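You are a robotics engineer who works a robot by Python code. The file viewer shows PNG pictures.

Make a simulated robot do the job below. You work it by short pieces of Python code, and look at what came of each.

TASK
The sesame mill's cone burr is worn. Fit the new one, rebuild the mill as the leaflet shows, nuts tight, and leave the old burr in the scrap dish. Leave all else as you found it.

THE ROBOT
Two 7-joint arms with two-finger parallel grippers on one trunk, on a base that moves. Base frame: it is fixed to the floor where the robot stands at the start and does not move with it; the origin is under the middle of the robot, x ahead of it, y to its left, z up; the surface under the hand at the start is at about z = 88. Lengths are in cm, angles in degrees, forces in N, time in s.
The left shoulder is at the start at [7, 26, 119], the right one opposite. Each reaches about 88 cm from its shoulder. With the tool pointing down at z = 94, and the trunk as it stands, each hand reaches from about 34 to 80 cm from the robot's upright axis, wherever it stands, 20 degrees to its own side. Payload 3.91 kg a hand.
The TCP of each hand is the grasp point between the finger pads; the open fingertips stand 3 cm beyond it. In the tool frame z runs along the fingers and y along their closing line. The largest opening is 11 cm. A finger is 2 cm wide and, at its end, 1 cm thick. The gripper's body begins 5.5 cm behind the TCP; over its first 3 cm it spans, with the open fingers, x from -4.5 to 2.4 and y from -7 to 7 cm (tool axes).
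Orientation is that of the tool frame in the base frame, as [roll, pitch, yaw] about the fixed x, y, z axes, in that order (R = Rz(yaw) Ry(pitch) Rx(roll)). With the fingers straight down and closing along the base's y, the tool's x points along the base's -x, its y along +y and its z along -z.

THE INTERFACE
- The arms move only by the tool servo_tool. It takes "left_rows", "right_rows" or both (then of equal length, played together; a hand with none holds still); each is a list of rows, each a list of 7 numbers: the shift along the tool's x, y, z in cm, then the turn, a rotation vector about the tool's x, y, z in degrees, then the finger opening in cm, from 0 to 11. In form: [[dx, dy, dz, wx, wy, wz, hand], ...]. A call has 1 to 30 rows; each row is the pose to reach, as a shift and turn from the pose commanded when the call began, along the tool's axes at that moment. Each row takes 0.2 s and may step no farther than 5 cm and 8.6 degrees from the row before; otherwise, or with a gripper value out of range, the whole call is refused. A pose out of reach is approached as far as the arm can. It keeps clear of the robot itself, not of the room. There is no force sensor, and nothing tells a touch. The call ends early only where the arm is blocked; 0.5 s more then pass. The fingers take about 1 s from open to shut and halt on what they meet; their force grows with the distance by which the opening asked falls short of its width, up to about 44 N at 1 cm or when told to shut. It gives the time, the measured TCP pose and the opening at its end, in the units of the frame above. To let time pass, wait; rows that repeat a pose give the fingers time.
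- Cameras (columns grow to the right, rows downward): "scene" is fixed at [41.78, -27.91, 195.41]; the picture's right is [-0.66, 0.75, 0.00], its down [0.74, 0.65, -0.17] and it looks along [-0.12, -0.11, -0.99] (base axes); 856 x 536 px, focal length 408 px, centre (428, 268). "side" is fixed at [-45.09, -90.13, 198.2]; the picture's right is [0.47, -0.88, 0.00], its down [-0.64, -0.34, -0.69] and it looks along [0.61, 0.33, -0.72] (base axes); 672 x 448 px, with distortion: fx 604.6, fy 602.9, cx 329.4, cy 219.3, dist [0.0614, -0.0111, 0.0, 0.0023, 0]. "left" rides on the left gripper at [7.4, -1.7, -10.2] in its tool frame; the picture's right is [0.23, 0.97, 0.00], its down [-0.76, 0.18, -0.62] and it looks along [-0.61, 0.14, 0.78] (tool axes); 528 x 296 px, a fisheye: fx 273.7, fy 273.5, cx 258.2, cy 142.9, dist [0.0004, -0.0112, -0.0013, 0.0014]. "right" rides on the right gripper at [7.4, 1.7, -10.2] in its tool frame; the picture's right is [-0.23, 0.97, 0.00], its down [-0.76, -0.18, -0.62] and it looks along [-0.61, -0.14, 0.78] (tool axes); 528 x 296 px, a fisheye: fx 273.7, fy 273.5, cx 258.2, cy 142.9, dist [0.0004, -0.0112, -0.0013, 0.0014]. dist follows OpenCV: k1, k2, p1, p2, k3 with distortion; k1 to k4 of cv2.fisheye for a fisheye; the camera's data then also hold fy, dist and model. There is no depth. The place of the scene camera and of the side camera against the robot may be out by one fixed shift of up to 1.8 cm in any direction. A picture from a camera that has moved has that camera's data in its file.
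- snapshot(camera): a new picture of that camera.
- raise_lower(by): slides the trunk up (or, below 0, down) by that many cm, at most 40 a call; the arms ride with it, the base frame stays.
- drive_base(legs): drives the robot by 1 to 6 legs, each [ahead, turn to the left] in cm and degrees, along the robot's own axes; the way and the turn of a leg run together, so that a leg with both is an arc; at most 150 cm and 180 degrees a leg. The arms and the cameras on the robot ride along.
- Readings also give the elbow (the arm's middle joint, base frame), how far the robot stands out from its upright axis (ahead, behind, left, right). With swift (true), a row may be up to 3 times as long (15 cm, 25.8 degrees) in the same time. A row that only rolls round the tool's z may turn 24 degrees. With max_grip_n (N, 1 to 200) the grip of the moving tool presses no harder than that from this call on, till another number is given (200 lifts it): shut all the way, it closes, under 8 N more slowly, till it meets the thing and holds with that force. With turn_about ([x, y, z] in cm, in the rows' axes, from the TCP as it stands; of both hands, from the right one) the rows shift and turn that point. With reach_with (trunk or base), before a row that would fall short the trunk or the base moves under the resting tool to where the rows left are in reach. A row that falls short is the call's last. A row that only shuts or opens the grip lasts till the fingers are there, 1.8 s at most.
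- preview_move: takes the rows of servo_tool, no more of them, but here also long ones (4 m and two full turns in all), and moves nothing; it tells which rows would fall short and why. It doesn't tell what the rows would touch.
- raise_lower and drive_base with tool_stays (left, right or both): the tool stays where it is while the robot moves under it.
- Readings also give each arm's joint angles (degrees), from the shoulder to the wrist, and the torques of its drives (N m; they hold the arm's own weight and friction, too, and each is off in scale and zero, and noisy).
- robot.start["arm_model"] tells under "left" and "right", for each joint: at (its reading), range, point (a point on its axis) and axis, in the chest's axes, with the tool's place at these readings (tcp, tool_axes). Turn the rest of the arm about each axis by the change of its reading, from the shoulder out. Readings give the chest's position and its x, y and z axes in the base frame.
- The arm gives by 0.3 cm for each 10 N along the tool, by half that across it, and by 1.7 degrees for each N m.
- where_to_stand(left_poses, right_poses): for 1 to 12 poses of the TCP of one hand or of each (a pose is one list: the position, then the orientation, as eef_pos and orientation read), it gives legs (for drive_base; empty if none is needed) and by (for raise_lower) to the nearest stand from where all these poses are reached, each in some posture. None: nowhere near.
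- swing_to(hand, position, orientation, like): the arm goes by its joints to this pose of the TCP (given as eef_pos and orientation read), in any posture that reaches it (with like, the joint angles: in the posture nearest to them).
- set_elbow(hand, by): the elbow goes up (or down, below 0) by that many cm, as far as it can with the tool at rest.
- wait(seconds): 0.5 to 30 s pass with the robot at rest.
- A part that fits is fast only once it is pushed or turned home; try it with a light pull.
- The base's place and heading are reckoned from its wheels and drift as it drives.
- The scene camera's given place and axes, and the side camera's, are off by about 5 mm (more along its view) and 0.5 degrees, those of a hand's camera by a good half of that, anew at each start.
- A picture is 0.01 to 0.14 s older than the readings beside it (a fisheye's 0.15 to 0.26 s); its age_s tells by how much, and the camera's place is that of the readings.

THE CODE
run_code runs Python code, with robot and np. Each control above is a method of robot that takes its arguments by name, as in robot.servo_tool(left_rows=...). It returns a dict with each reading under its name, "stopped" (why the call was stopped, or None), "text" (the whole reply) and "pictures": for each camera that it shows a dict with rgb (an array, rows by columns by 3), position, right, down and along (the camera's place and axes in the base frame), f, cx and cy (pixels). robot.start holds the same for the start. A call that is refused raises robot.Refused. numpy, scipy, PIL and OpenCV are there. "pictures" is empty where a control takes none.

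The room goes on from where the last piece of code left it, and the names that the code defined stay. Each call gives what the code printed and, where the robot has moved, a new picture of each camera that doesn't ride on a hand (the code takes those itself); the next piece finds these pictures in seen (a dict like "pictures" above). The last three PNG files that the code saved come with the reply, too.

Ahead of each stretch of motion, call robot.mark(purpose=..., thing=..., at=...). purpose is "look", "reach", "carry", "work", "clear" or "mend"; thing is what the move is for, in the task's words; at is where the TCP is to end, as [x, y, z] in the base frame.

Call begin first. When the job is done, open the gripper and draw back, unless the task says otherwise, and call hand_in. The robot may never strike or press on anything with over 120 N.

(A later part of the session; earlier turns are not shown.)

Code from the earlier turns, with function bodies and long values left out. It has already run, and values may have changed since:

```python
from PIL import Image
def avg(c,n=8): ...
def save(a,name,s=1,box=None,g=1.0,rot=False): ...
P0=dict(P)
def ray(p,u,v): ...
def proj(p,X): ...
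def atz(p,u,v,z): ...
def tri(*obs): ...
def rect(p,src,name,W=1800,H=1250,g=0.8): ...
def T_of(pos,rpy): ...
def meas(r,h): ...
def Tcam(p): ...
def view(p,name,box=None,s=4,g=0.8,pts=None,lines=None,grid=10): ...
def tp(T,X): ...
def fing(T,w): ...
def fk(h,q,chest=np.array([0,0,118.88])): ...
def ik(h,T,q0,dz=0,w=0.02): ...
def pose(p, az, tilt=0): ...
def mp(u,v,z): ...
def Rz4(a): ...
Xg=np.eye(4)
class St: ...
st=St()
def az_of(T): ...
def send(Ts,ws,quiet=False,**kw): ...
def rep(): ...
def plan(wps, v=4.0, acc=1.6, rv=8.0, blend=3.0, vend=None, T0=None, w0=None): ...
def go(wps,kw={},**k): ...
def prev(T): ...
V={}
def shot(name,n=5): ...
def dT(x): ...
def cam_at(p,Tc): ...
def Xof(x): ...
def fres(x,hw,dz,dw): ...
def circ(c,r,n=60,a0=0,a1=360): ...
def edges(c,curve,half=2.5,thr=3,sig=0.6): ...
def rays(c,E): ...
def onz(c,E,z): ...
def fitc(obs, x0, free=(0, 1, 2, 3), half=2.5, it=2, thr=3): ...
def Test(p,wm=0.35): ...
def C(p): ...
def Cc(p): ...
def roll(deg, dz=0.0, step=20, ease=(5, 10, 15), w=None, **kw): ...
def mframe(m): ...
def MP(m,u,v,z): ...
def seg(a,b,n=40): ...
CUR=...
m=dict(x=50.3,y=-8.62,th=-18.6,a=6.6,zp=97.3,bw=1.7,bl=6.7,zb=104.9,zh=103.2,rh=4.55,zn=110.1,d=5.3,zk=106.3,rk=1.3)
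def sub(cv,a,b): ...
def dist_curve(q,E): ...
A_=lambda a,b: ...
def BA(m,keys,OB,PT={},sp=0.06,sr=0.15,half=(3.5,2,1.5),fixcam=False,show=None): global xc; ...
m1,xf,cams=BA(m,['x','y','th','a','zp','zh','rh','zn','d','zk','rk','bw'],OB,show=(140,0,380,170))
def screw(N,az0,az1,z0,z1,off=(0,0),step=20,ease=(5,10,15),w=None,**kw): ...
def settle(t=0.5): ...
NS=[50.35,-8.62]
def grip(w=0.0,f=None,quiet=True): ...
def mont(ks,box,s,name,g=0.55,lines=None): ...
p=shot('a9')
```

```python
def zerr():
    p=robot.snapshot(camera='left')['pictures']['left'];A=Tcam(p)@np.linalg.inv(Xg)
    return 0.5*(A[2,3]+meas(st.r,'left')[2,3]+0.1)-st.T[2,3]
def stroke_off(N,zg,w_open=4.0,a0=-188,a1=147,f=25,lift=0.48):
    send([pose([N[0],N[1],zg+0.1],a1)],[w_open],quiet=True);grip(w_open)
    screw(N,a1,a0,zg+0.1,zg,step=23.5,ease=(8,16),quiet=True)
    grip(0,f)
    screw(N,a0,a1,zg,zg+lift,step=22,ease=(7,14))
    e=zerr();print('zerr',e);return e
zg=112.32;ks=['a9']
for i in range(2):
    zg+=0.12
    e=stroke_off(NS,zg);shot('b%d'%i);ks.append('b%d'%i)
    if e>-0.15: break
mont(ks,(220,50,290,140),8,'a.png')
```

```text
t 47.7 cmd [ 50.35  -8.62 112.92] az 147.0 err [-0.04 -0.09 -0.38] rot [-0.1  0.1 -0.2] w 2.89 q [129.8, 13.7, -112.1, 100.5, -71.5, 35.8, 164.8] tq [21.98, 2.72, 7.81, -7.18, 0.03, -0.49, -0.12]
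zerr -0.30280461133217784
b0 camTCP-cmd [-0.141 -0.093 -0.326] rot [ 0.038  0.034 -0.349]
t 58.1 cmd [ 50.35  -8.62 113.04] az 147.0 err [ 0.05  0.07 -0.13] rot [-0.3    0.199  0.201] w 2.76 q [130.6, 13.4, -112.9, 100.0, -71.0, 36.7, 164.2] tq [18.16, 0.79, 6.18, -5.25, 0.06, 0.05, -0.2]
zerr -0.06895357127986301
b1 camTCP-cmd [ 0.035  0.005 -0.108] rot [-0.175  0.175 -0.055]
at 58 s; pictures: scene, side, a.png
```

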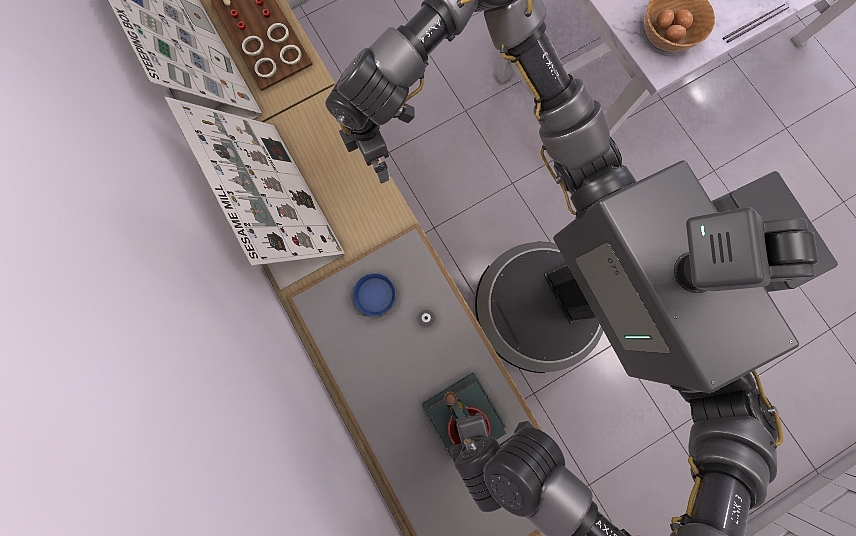

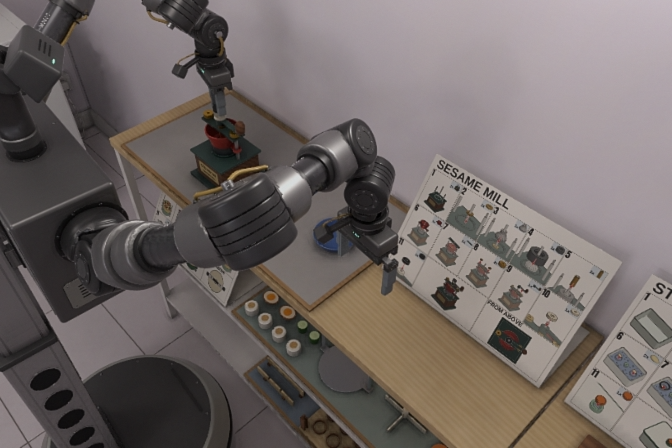

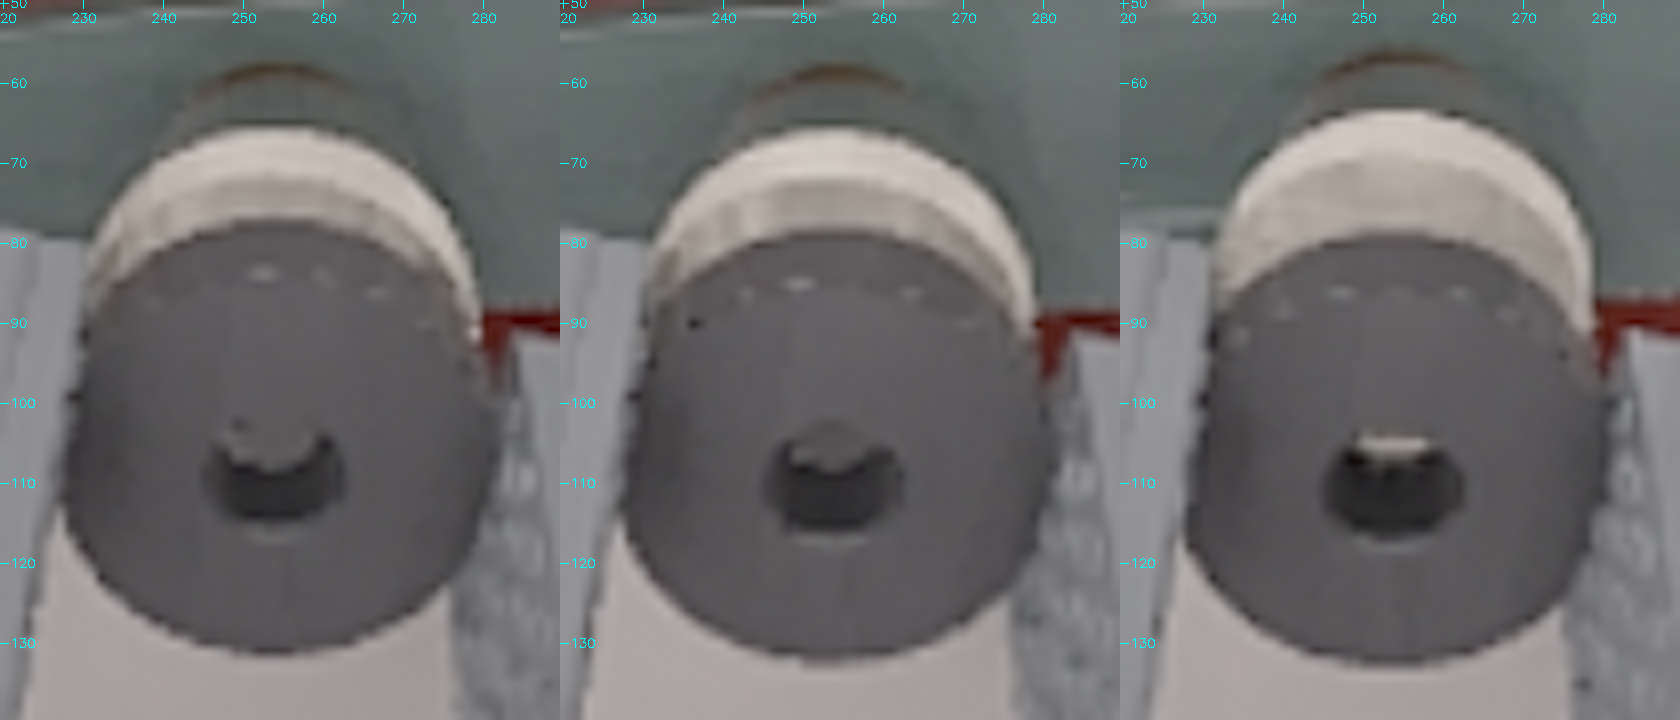

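```python
ims=[view(V['a1'],None,(420,60,470,110),10),view(V['L1'],None,(460,90,510,140),10),view(P0['scene'],None,(555,480,605,530),10)]
ims2=[view(V['a5'],None,(50,115,100,165),10),view(V['L1'],None,(5,30,55,80),10),view(P0['side'],None,(205,75,255,125),10)]
Image.fromarray(np.vstack([np.hstack(ims),np.hstack(ims2)])).save('a.png')
view(V['a4'],'b.png',s=2.5,grid=20);view(V['a6'],'c.png',s=2.5,grid=20)
```

```text
at 58 s; pictures: a.png, b.png, c.png
```

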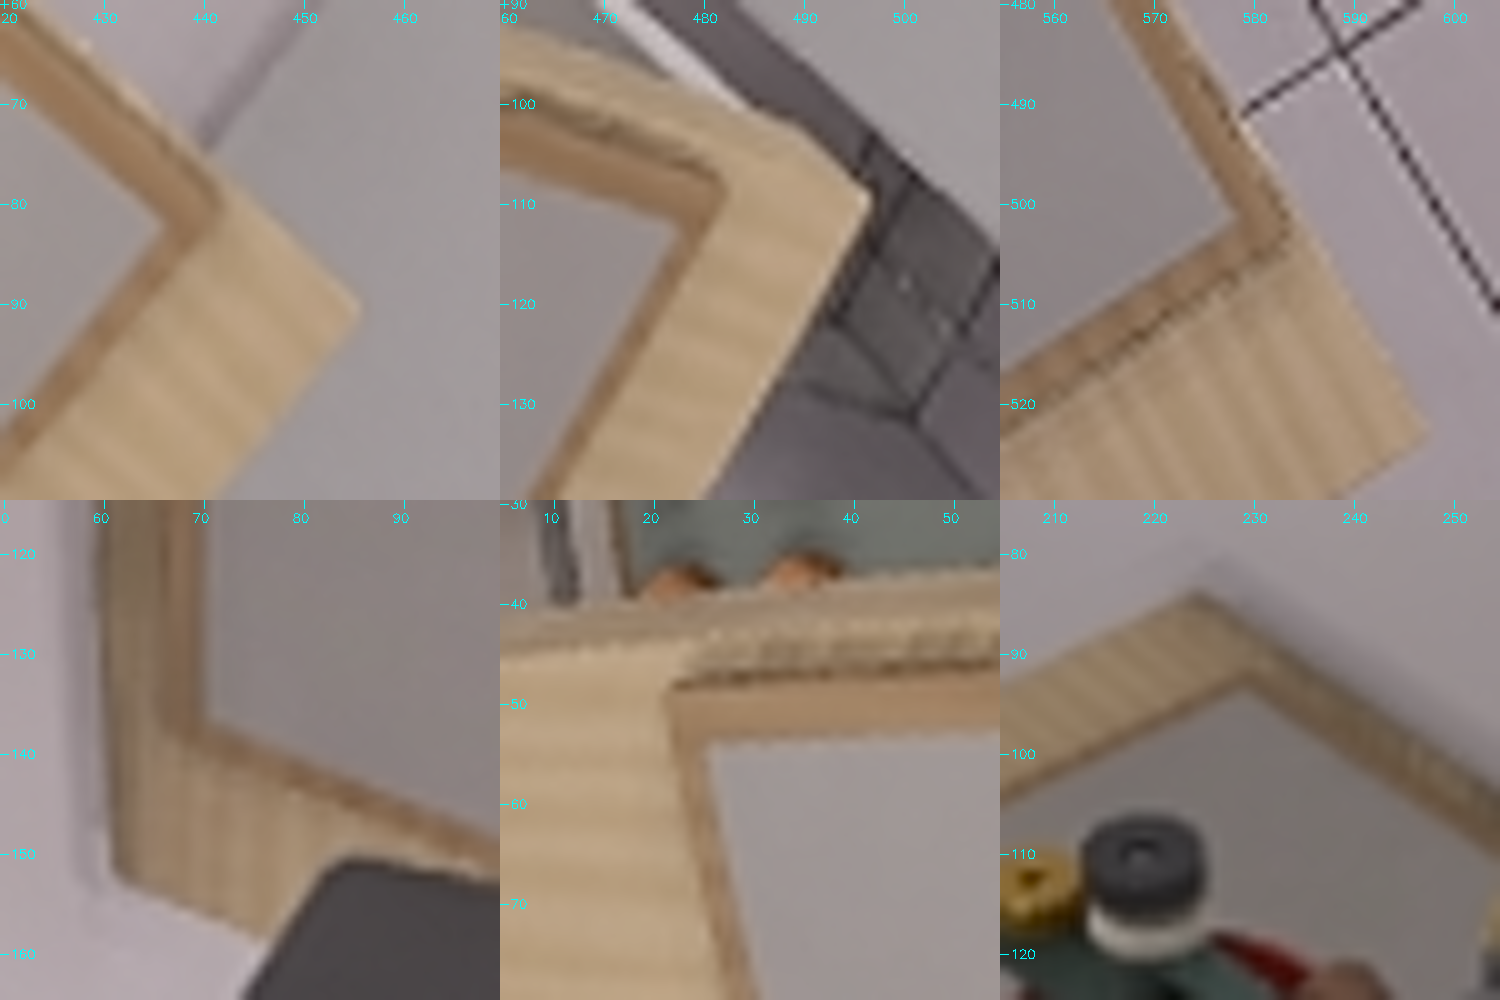

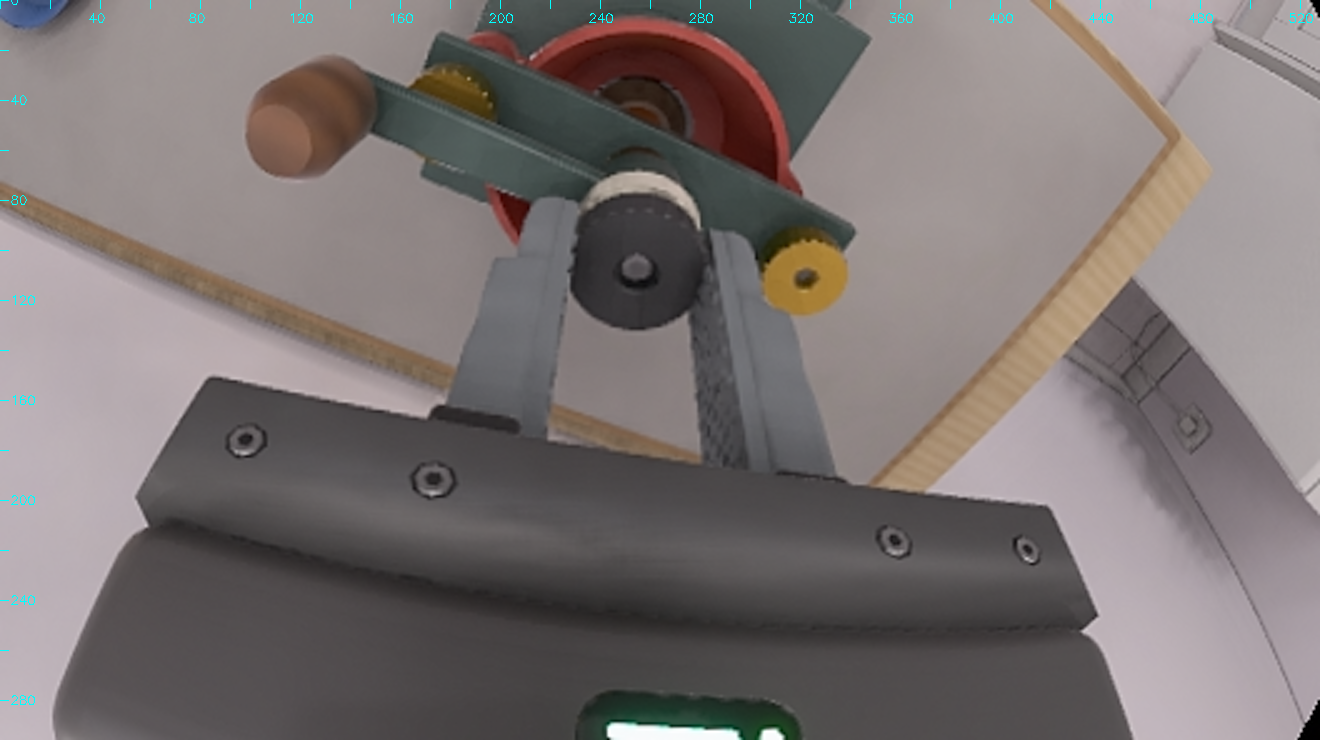

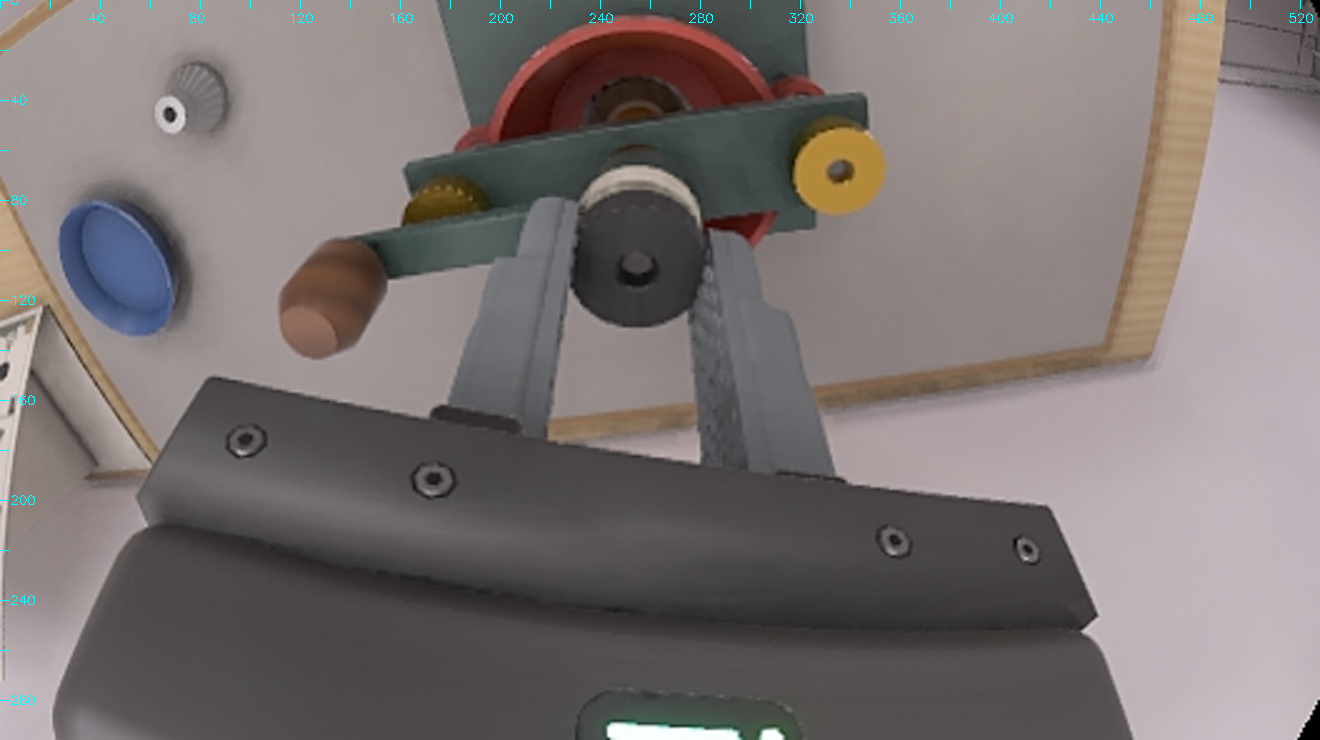

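```python
print(tri((C(V['a1']),436.2,82.3),(C(V['L1']),477.2,112.0),(C(V['a4']),466,54)))
print(tri((C(V['a1']),436.2,82.3),(C(V['L1']),477.2,112.0),(P0['scene'],578.5,501)))
U0=-18.0
uu=np.array([np.cos(np.radians(U0)),np.sin(np.radians(U0)),0]);vv=np.array([-uu[1],uu[0],0])
M0=np.array([50.33,-8.62,0])
LAY=dict(top=(-9.5,26.5),wash=(-2.5,26.5),crank=(19,24),nL=(11.5,27.5),nR=(-7,-17),bridge=(13,17),hop=(3,17.5),sleeve=(4.5,28),ring=(-7.5,18))
REC={}
REC['top_on']=st.T.copy()
Tp=pose(mp(*LAY['top'],94.0),147);print(Tp[:3,3],prev(Tp))
robot.mark(purpose='carry',thing='top nut',at=[float(x) for x in mp(*LAY['top'],91.6)])
go([(pose(mp(0,0,117),147),0),(pose(mp(-7,21,112),147),0),(pose(mp(*LAY['top'],100),147),0),(Tp,0)],blend=2.5,vend=0.8)
p=shot('c1');view(p,'a.png',s=2.5,grid=20)
```

```text
(array([47.152, 24.988, 88.348]), [0.19, 0.07, 0.21])
(array([47.429, 25.65 , 87.901]), [0.09, 0.11, 0.19])
[49.484 19.519 94.   ] every row is in reach
t 61.7 cmd [49.484 19.519 94.   ] az 147.0 err [-0.024  0.171 -0.05 ] rot [-0.2  0.2  0.2] w 2.76 q [121.8, 56.0, -131.7, 133.4, -68.2, 2.9, 150.9] tq [13.7, -6.44, 6.31, -1.47, 0.15, -0.05, -0.16]
c1 camTCP-cmd [0.05  0.022 0.115] rot [-0.131  0.23   0.133]
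at 62 s; pictures: scene, side, a.png
```

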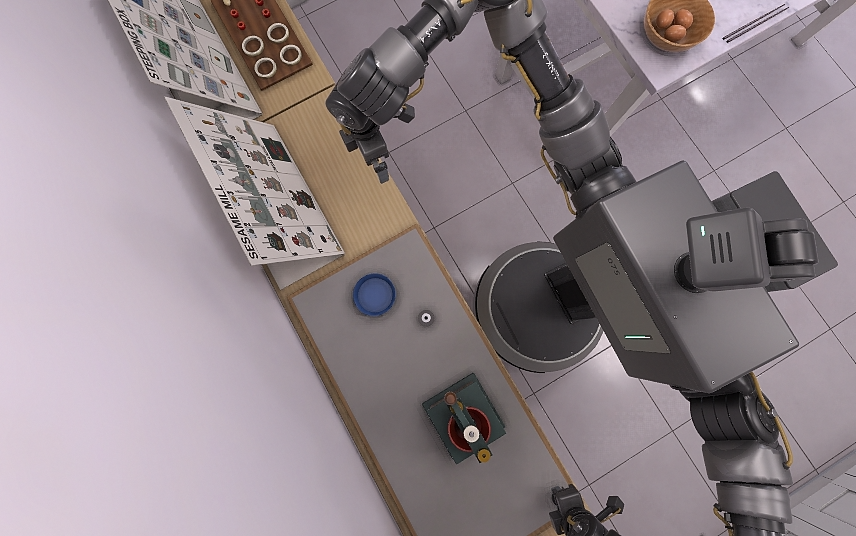

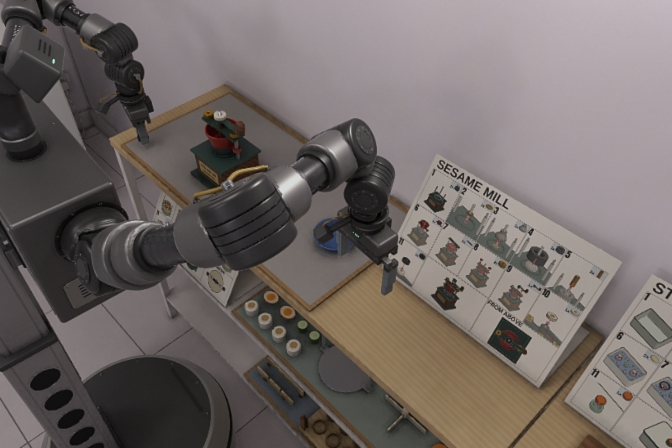

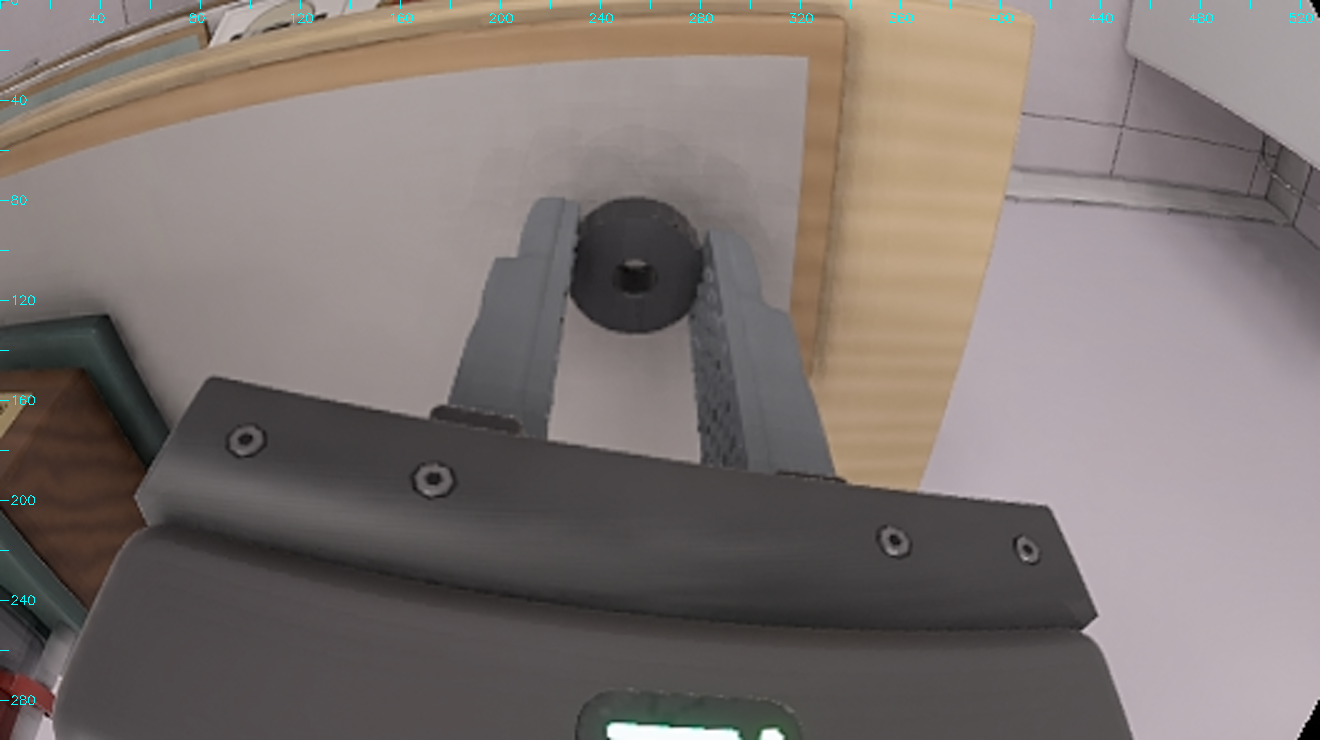

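```python
print(tri((C(V['a1']),436.2,82.3),(C(V['L1']),477.2,112.0),(C(V['a4']),466,54),(C(V['c1']),322.6,22.4)))
print(tri((C(V['a1']),436.2,82.3),(C(V['c1']),322.6,22.4)),tri((C(V['L1']),477.2,112.0),(C(V['c1']),322.6,22.4)))
print('back-left',tri((C(V['a5']),70.2,136.5),(C(V['a6']),441,137.5)))
view(V['c1'],'a.png',(210,0,350,140),8,g=0.6)
S2=avg('scene');D2=avg('side')
a=np.hstack([view(P0['scene'],None,(405,360,525,480),6),view(S2,None,(405,360,525,480),6)]);Image.fromarray(a).save('b.png')
view(D2,'c.png',(180,95,275,195),12,g=0.65)
```

```text
(array([47.115, 24.858, 88.471]), [0.2, 0.1, 0.2, 0.04])
(array([47.136, 24.79 , 88.741]), [0.07, 0.07]) (array([47.064, 24.846, 88.538]), [0.07, 0.07])
back-left (array([78.402, 11.585, 92.104]), [0.09, 0.09])
at 62 s; pictures: a.png, b.png, c.png
```

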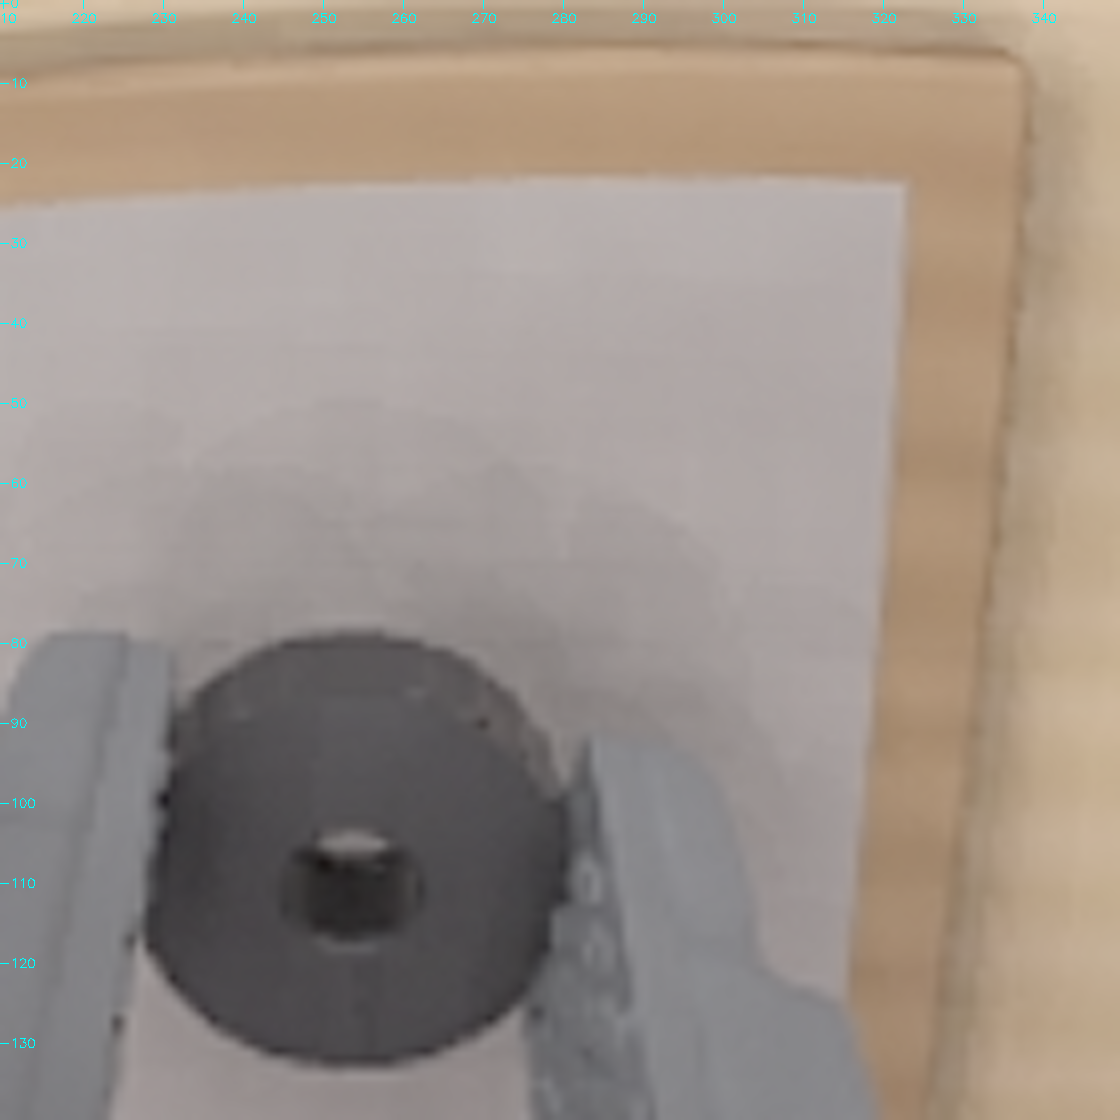

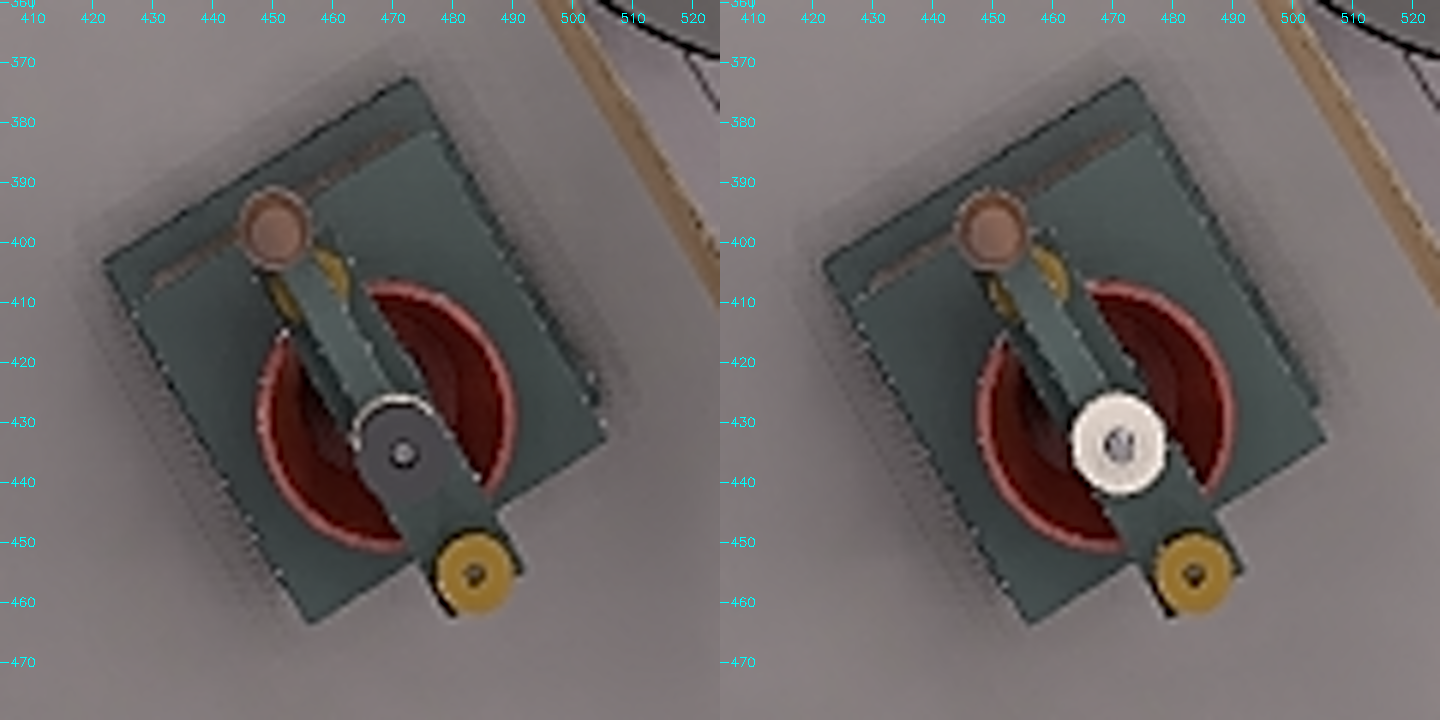

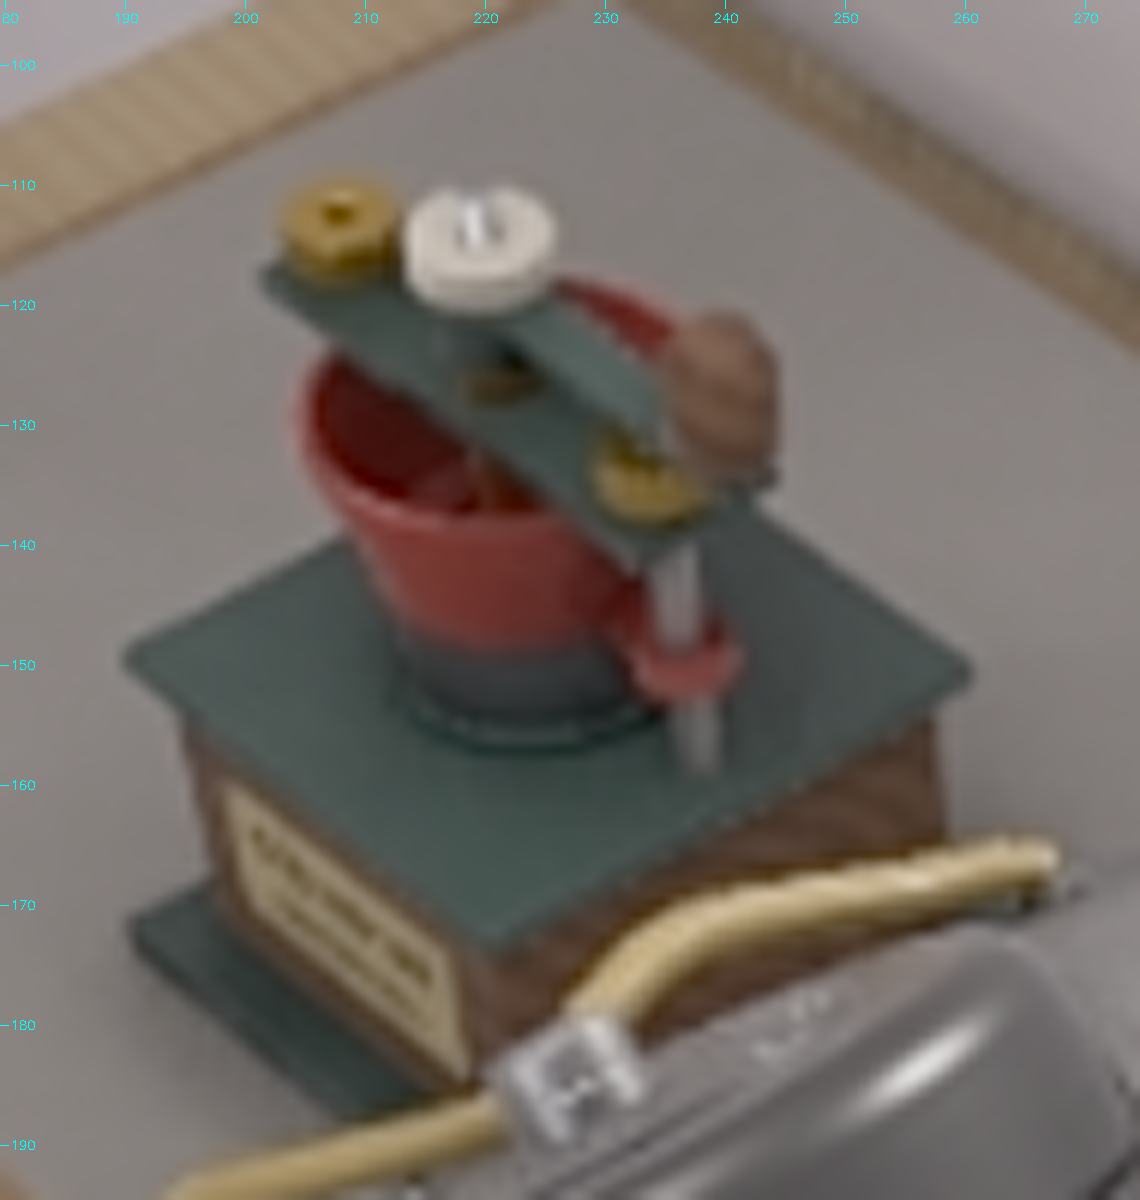

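```python
go([(pose(mp(*LAY['top'],91.4),147),0)],acc=0.8,vend=0.3)
print(zerr())
p=shot('c2');mont(['c1','c2'],(200,50,310,150),7,'a.png')
```

```text
t 62.9 cmd [49.484 19.519 91.4  ] az 147.0 err [-0.014  0.011  0.48 ] rot [-0.4    0.099  0.2  ] w 2.76 q [115.5, 56.8, -128.2, 132.1, -69.1, -0.6, 150.0] tq [9.84, -4.6, 4.5, -0.62, 0.83, -0.05, -0.13]
0.619933625726091
c2 camTCP-cmd [-0.024 -0.064  0.66 ] rot [-0.386 -0.064  0.174]
at 63 s; pictures: scene, side, a.png
```

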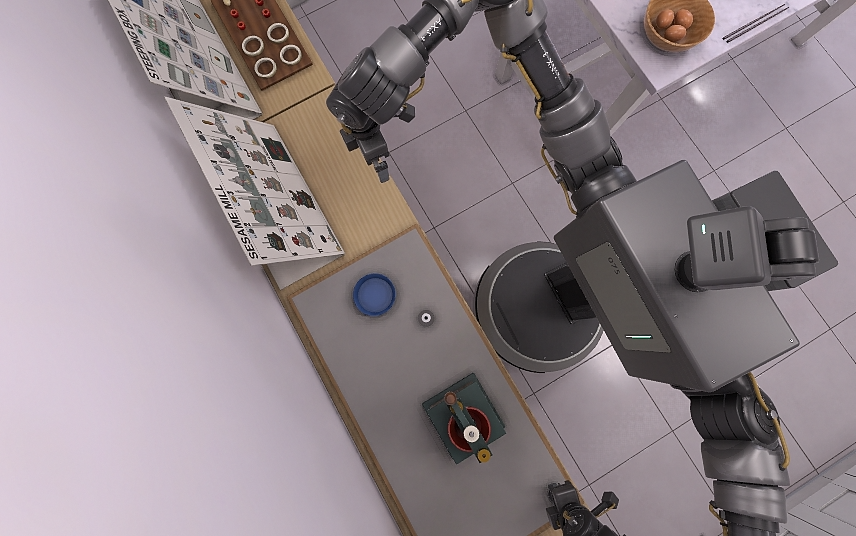

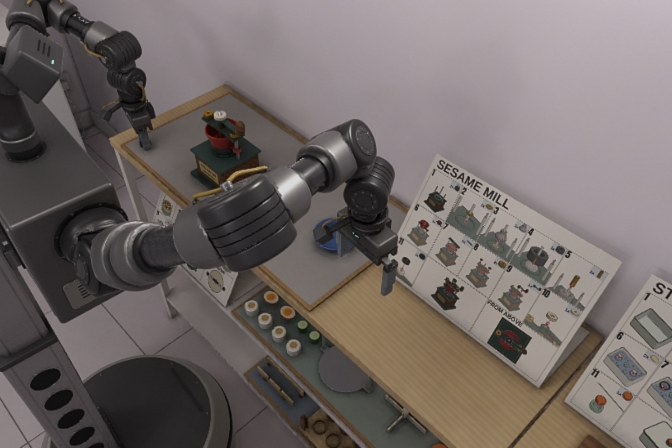

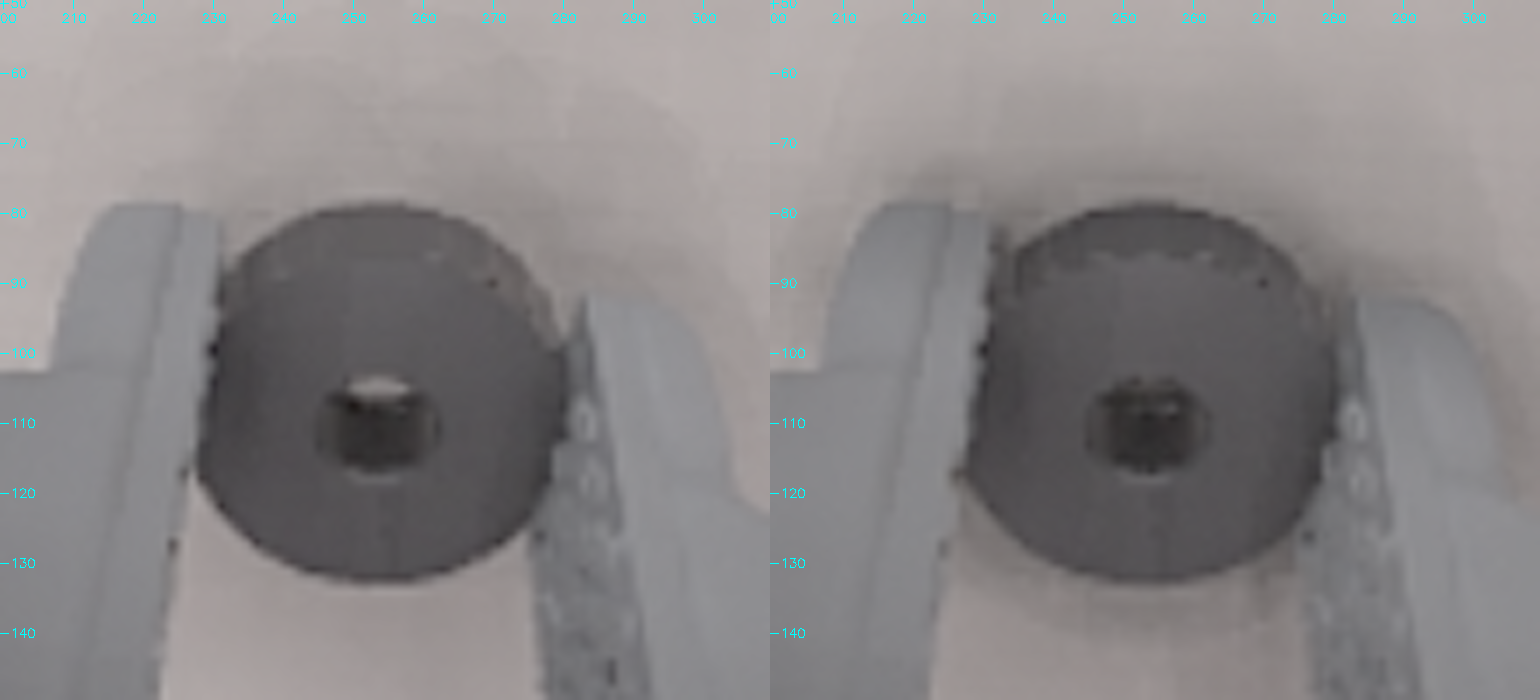

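```python
robot.mark(purpose='clear',thing='top nut',at=[float(x) for x in mp(*LAY['top'],97)])
send([pose(mp(*LAY['top'],91.95),147)],[0],quiet=True)
REC['top_park']=st.T.copy()
grip(4.4,quiet=False);p=shot('c3')
robot.mark(purpose='reach',thing='white washer',at=[50.33,-8.62,111.3])
go([(pose(mp(*LAY['top'],99),147),4.4),(pose(mp(-6,18,114),110),4.4),(pose(mp(0,0,118),72),4.4),(pose(mp(0,0,114),72),4.4)],blend=3,vend=0.5)
p=shot('w1');c=C(p)
view(c,'a.png',(140,0,380,170),6,g=0.65,lines=[circ([50.28,-8.63,109.0],1.5)])
mont(['c2','c3'],(200,50,310,150),7,'b.png')
```

```text
t 64.0 cmd [49.484 19.519 91.95 ] az 147.0 err [ 0.036 -0.249  0.02 ] rot [-0.201  0.3    0.201] w 4.36 q [115.6, 56.7, -128.0, 132.3, -69.2, -0.4, 150.3] tq [13.61, -5.35, 6.13, -1.08, 0.1, 0.1, -0.18]
c3 camTCP-cmd [-0.099 -0.2    0.065] rot [-0.077  0.136  0.089]
t 68.1 cmd [ 50.33  -8.62 114.  ] az 72.0 err [-0.01 -0.07 -0.09] rot [ 0.   0.2 -0.1] w 4.36 q [134.7, 12.0, -118.1, 100.2, -65.4, 39.8, 90.6] tq [17.48, 2.19, 5.39, -5.55, 0.07, -0.03, -0.2]
w1 camTCP-cmd [-0.211 -0.181  0.046] rot [ 0.082  0.241 -0.295]
at 68 s; pictures: scene, side, a.png, b.png
```

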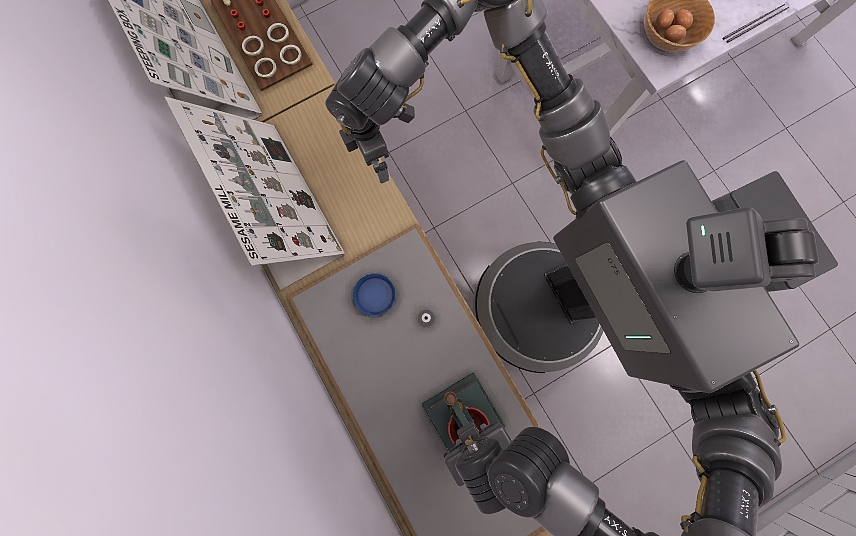

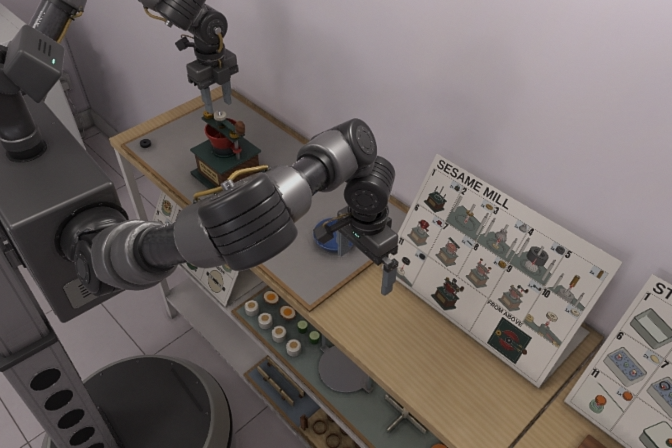

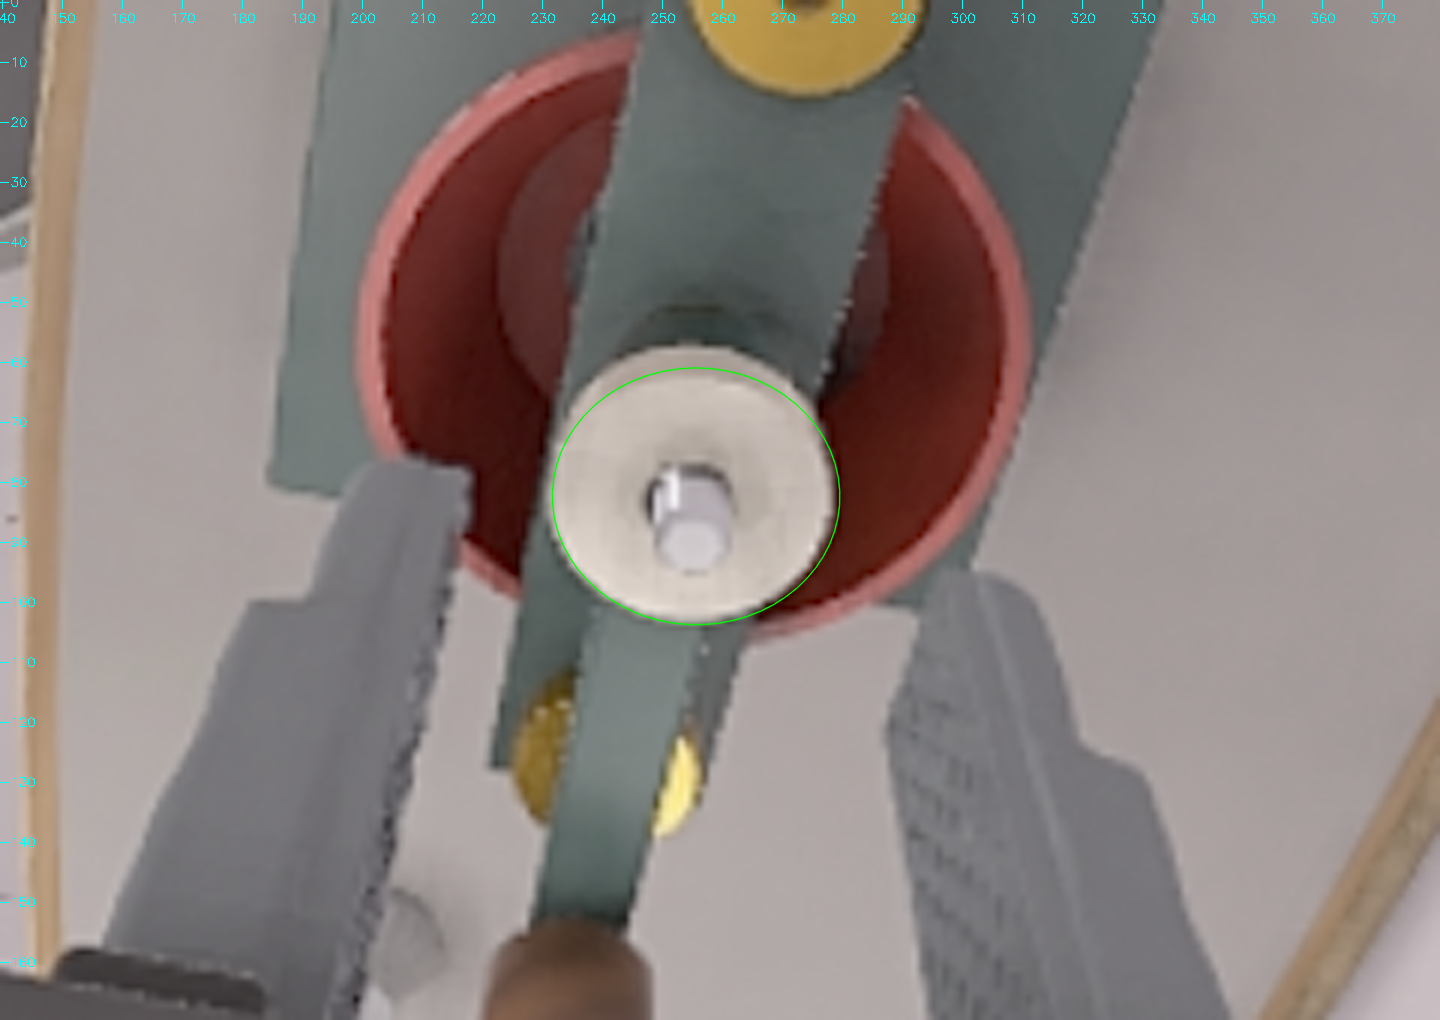

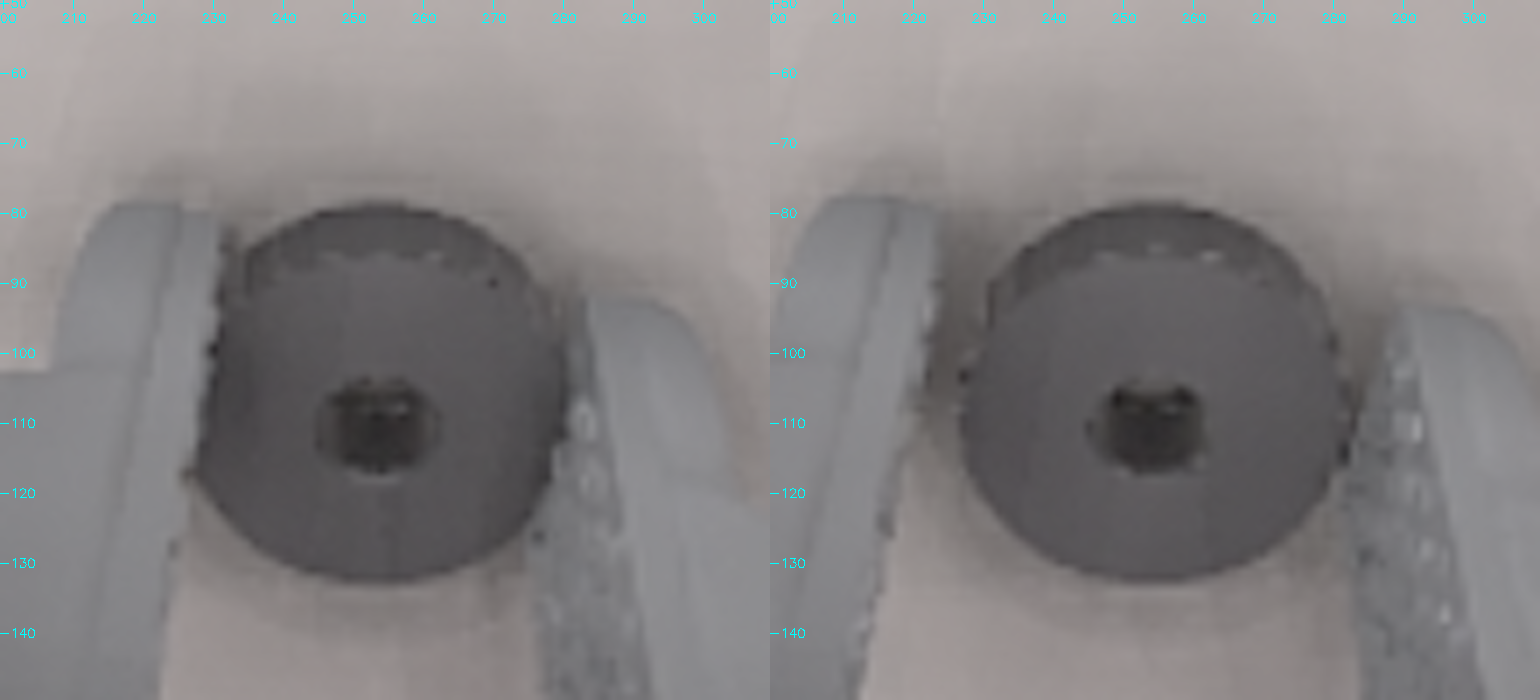

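```python
m.update({k:float(v) for k,v in m1.items()});m.update(zh=104.1,rh=4.42,zw=109.0,rw=1.5,zt=109.9,rt=0.3,zwb=108.1)
CUR['wash']=lambda m:circ([m['x'],m['y'],m['zw']],m['rw'],73)
CUR['washb']=lambda m:circ([m['x'],m['y'],m['zwb']],m['rw'],73)
CUR['tip']=lambda m:circ([m['x'],m['y'],m['zt']],m['rt'],73)
OB={'a1':[('plL',0,.38),('nut',*A_(-90,90)),('nL',*A_(-30,110)),('washb',*A_(130,230))],
    'a2':[('plL',0.02,.4),('plL',.88,1),('plB',.92,1),('plB',0,.15),('nut',*A_(-90,90)),('nL',*A_(70,200)),('rim',*A_(-75,-40)),('rim',*A_(25,40)),('rim',*A_(100,140)),('washb',*A_(130,230))],
    'a4':[('plL',0,.4),('plB',0,.2),('nut',*A_(-50,50)),('nL',*A_(20,200)),('rim',*A_(-75,-55)),('rim',*A_(100,140)),('washb',*A_(130,230))],
    'a6':[('plL',0.1,.35),('plL',.9,1),('plB',.88,1),('plR',0.1,.35),('nL',*A_(-60,180)),('rim',*A_(15,28)),('rim',*A_(190,230)),('washb',*A_(100,190))],
    'w1':[('plF',0,.6),('plB',0,.7),('plR',0,.1),('plR',.85,.93),('rim',*A_(-70,10)),('rim',*A_(140,200)),('wash',*A_(170,340)),('washb',*A_(30,120)),('nL',*A_(190,320)),('tip',*A_(190,320))]}
m2,xf,cams=BA(m,['x','y','th','a','zp','zh','rh','zn','d','zk','rk','zw','rw','zwb','zt'],OB,show=(140,0,380,170),half=(2.5,2,1.5))
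```

```text
{'x': (np.float64(50.26), np.float64(0.04)), 'y': (np.float64(-8.67), np.float64(0.04)), 'th': (np.float64(-18.03), np.float64(0.2)), 'a': (np.float64(6.43), np.float64(0.06)), 'zp': (np.float64(97.94), np.float64(0.19)), 'zh': (np.float64(103.97), np.float64(0.12)), 'rh': (np.float64(4.34), np.float64(0.03)), 'zn': (np.float64(110.12), np.float64(0.08)), 'd': (np.float64(5.3), np.float64(0.03)), 'zk': (np.float64(106.55), np.float64(0.1)), 'rk': (np.float64(1.24), np.float64(0.01)), 'zw': (np.float64(108.76), np.float64(0.1)), 'rw': (np.float64(1.49), np.float64(0.02)), 'zwb': (np.float64(108.06), np.float64(0.1)), 'zt': (np.float64(109.85), np.float64(0.09))}
cam [ 0.141  0.087 -0.28  -0.428 -0.016 -0.026 -0.034  0.007  0.03 ] [0.061 0.04  0.095 0.089 0.165 0.159] cost 123.04421796869826
a1 dv [-0.018 -0.014  0.031  0.038 -0.002  0.034] TCP-cmd [-0.116 -0.046  0.061]
a2 dv [ 0.028  0.109 -0.038  0.006  0.047  0.034] TCP-cmd [-0.102 -0.03   0.021]
a4 dv [ 0.047 -0.063 -0.083 -0.014 -0.083  0.167] TCP-cmd [-0.099 -0.118 -0.034]
a6 dv [-0.019  0.003  0.002 -0.072 -0.017 -0.136] TCP-cmd [-0.011 -0.129 -0.206]
w1 dv [ 0.018  0.023  0.099 -0.042  0.071 -0.099] TCP-cmd [-0.113 -0.131 -0.065]
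at 68 s; pictures: a.png
```

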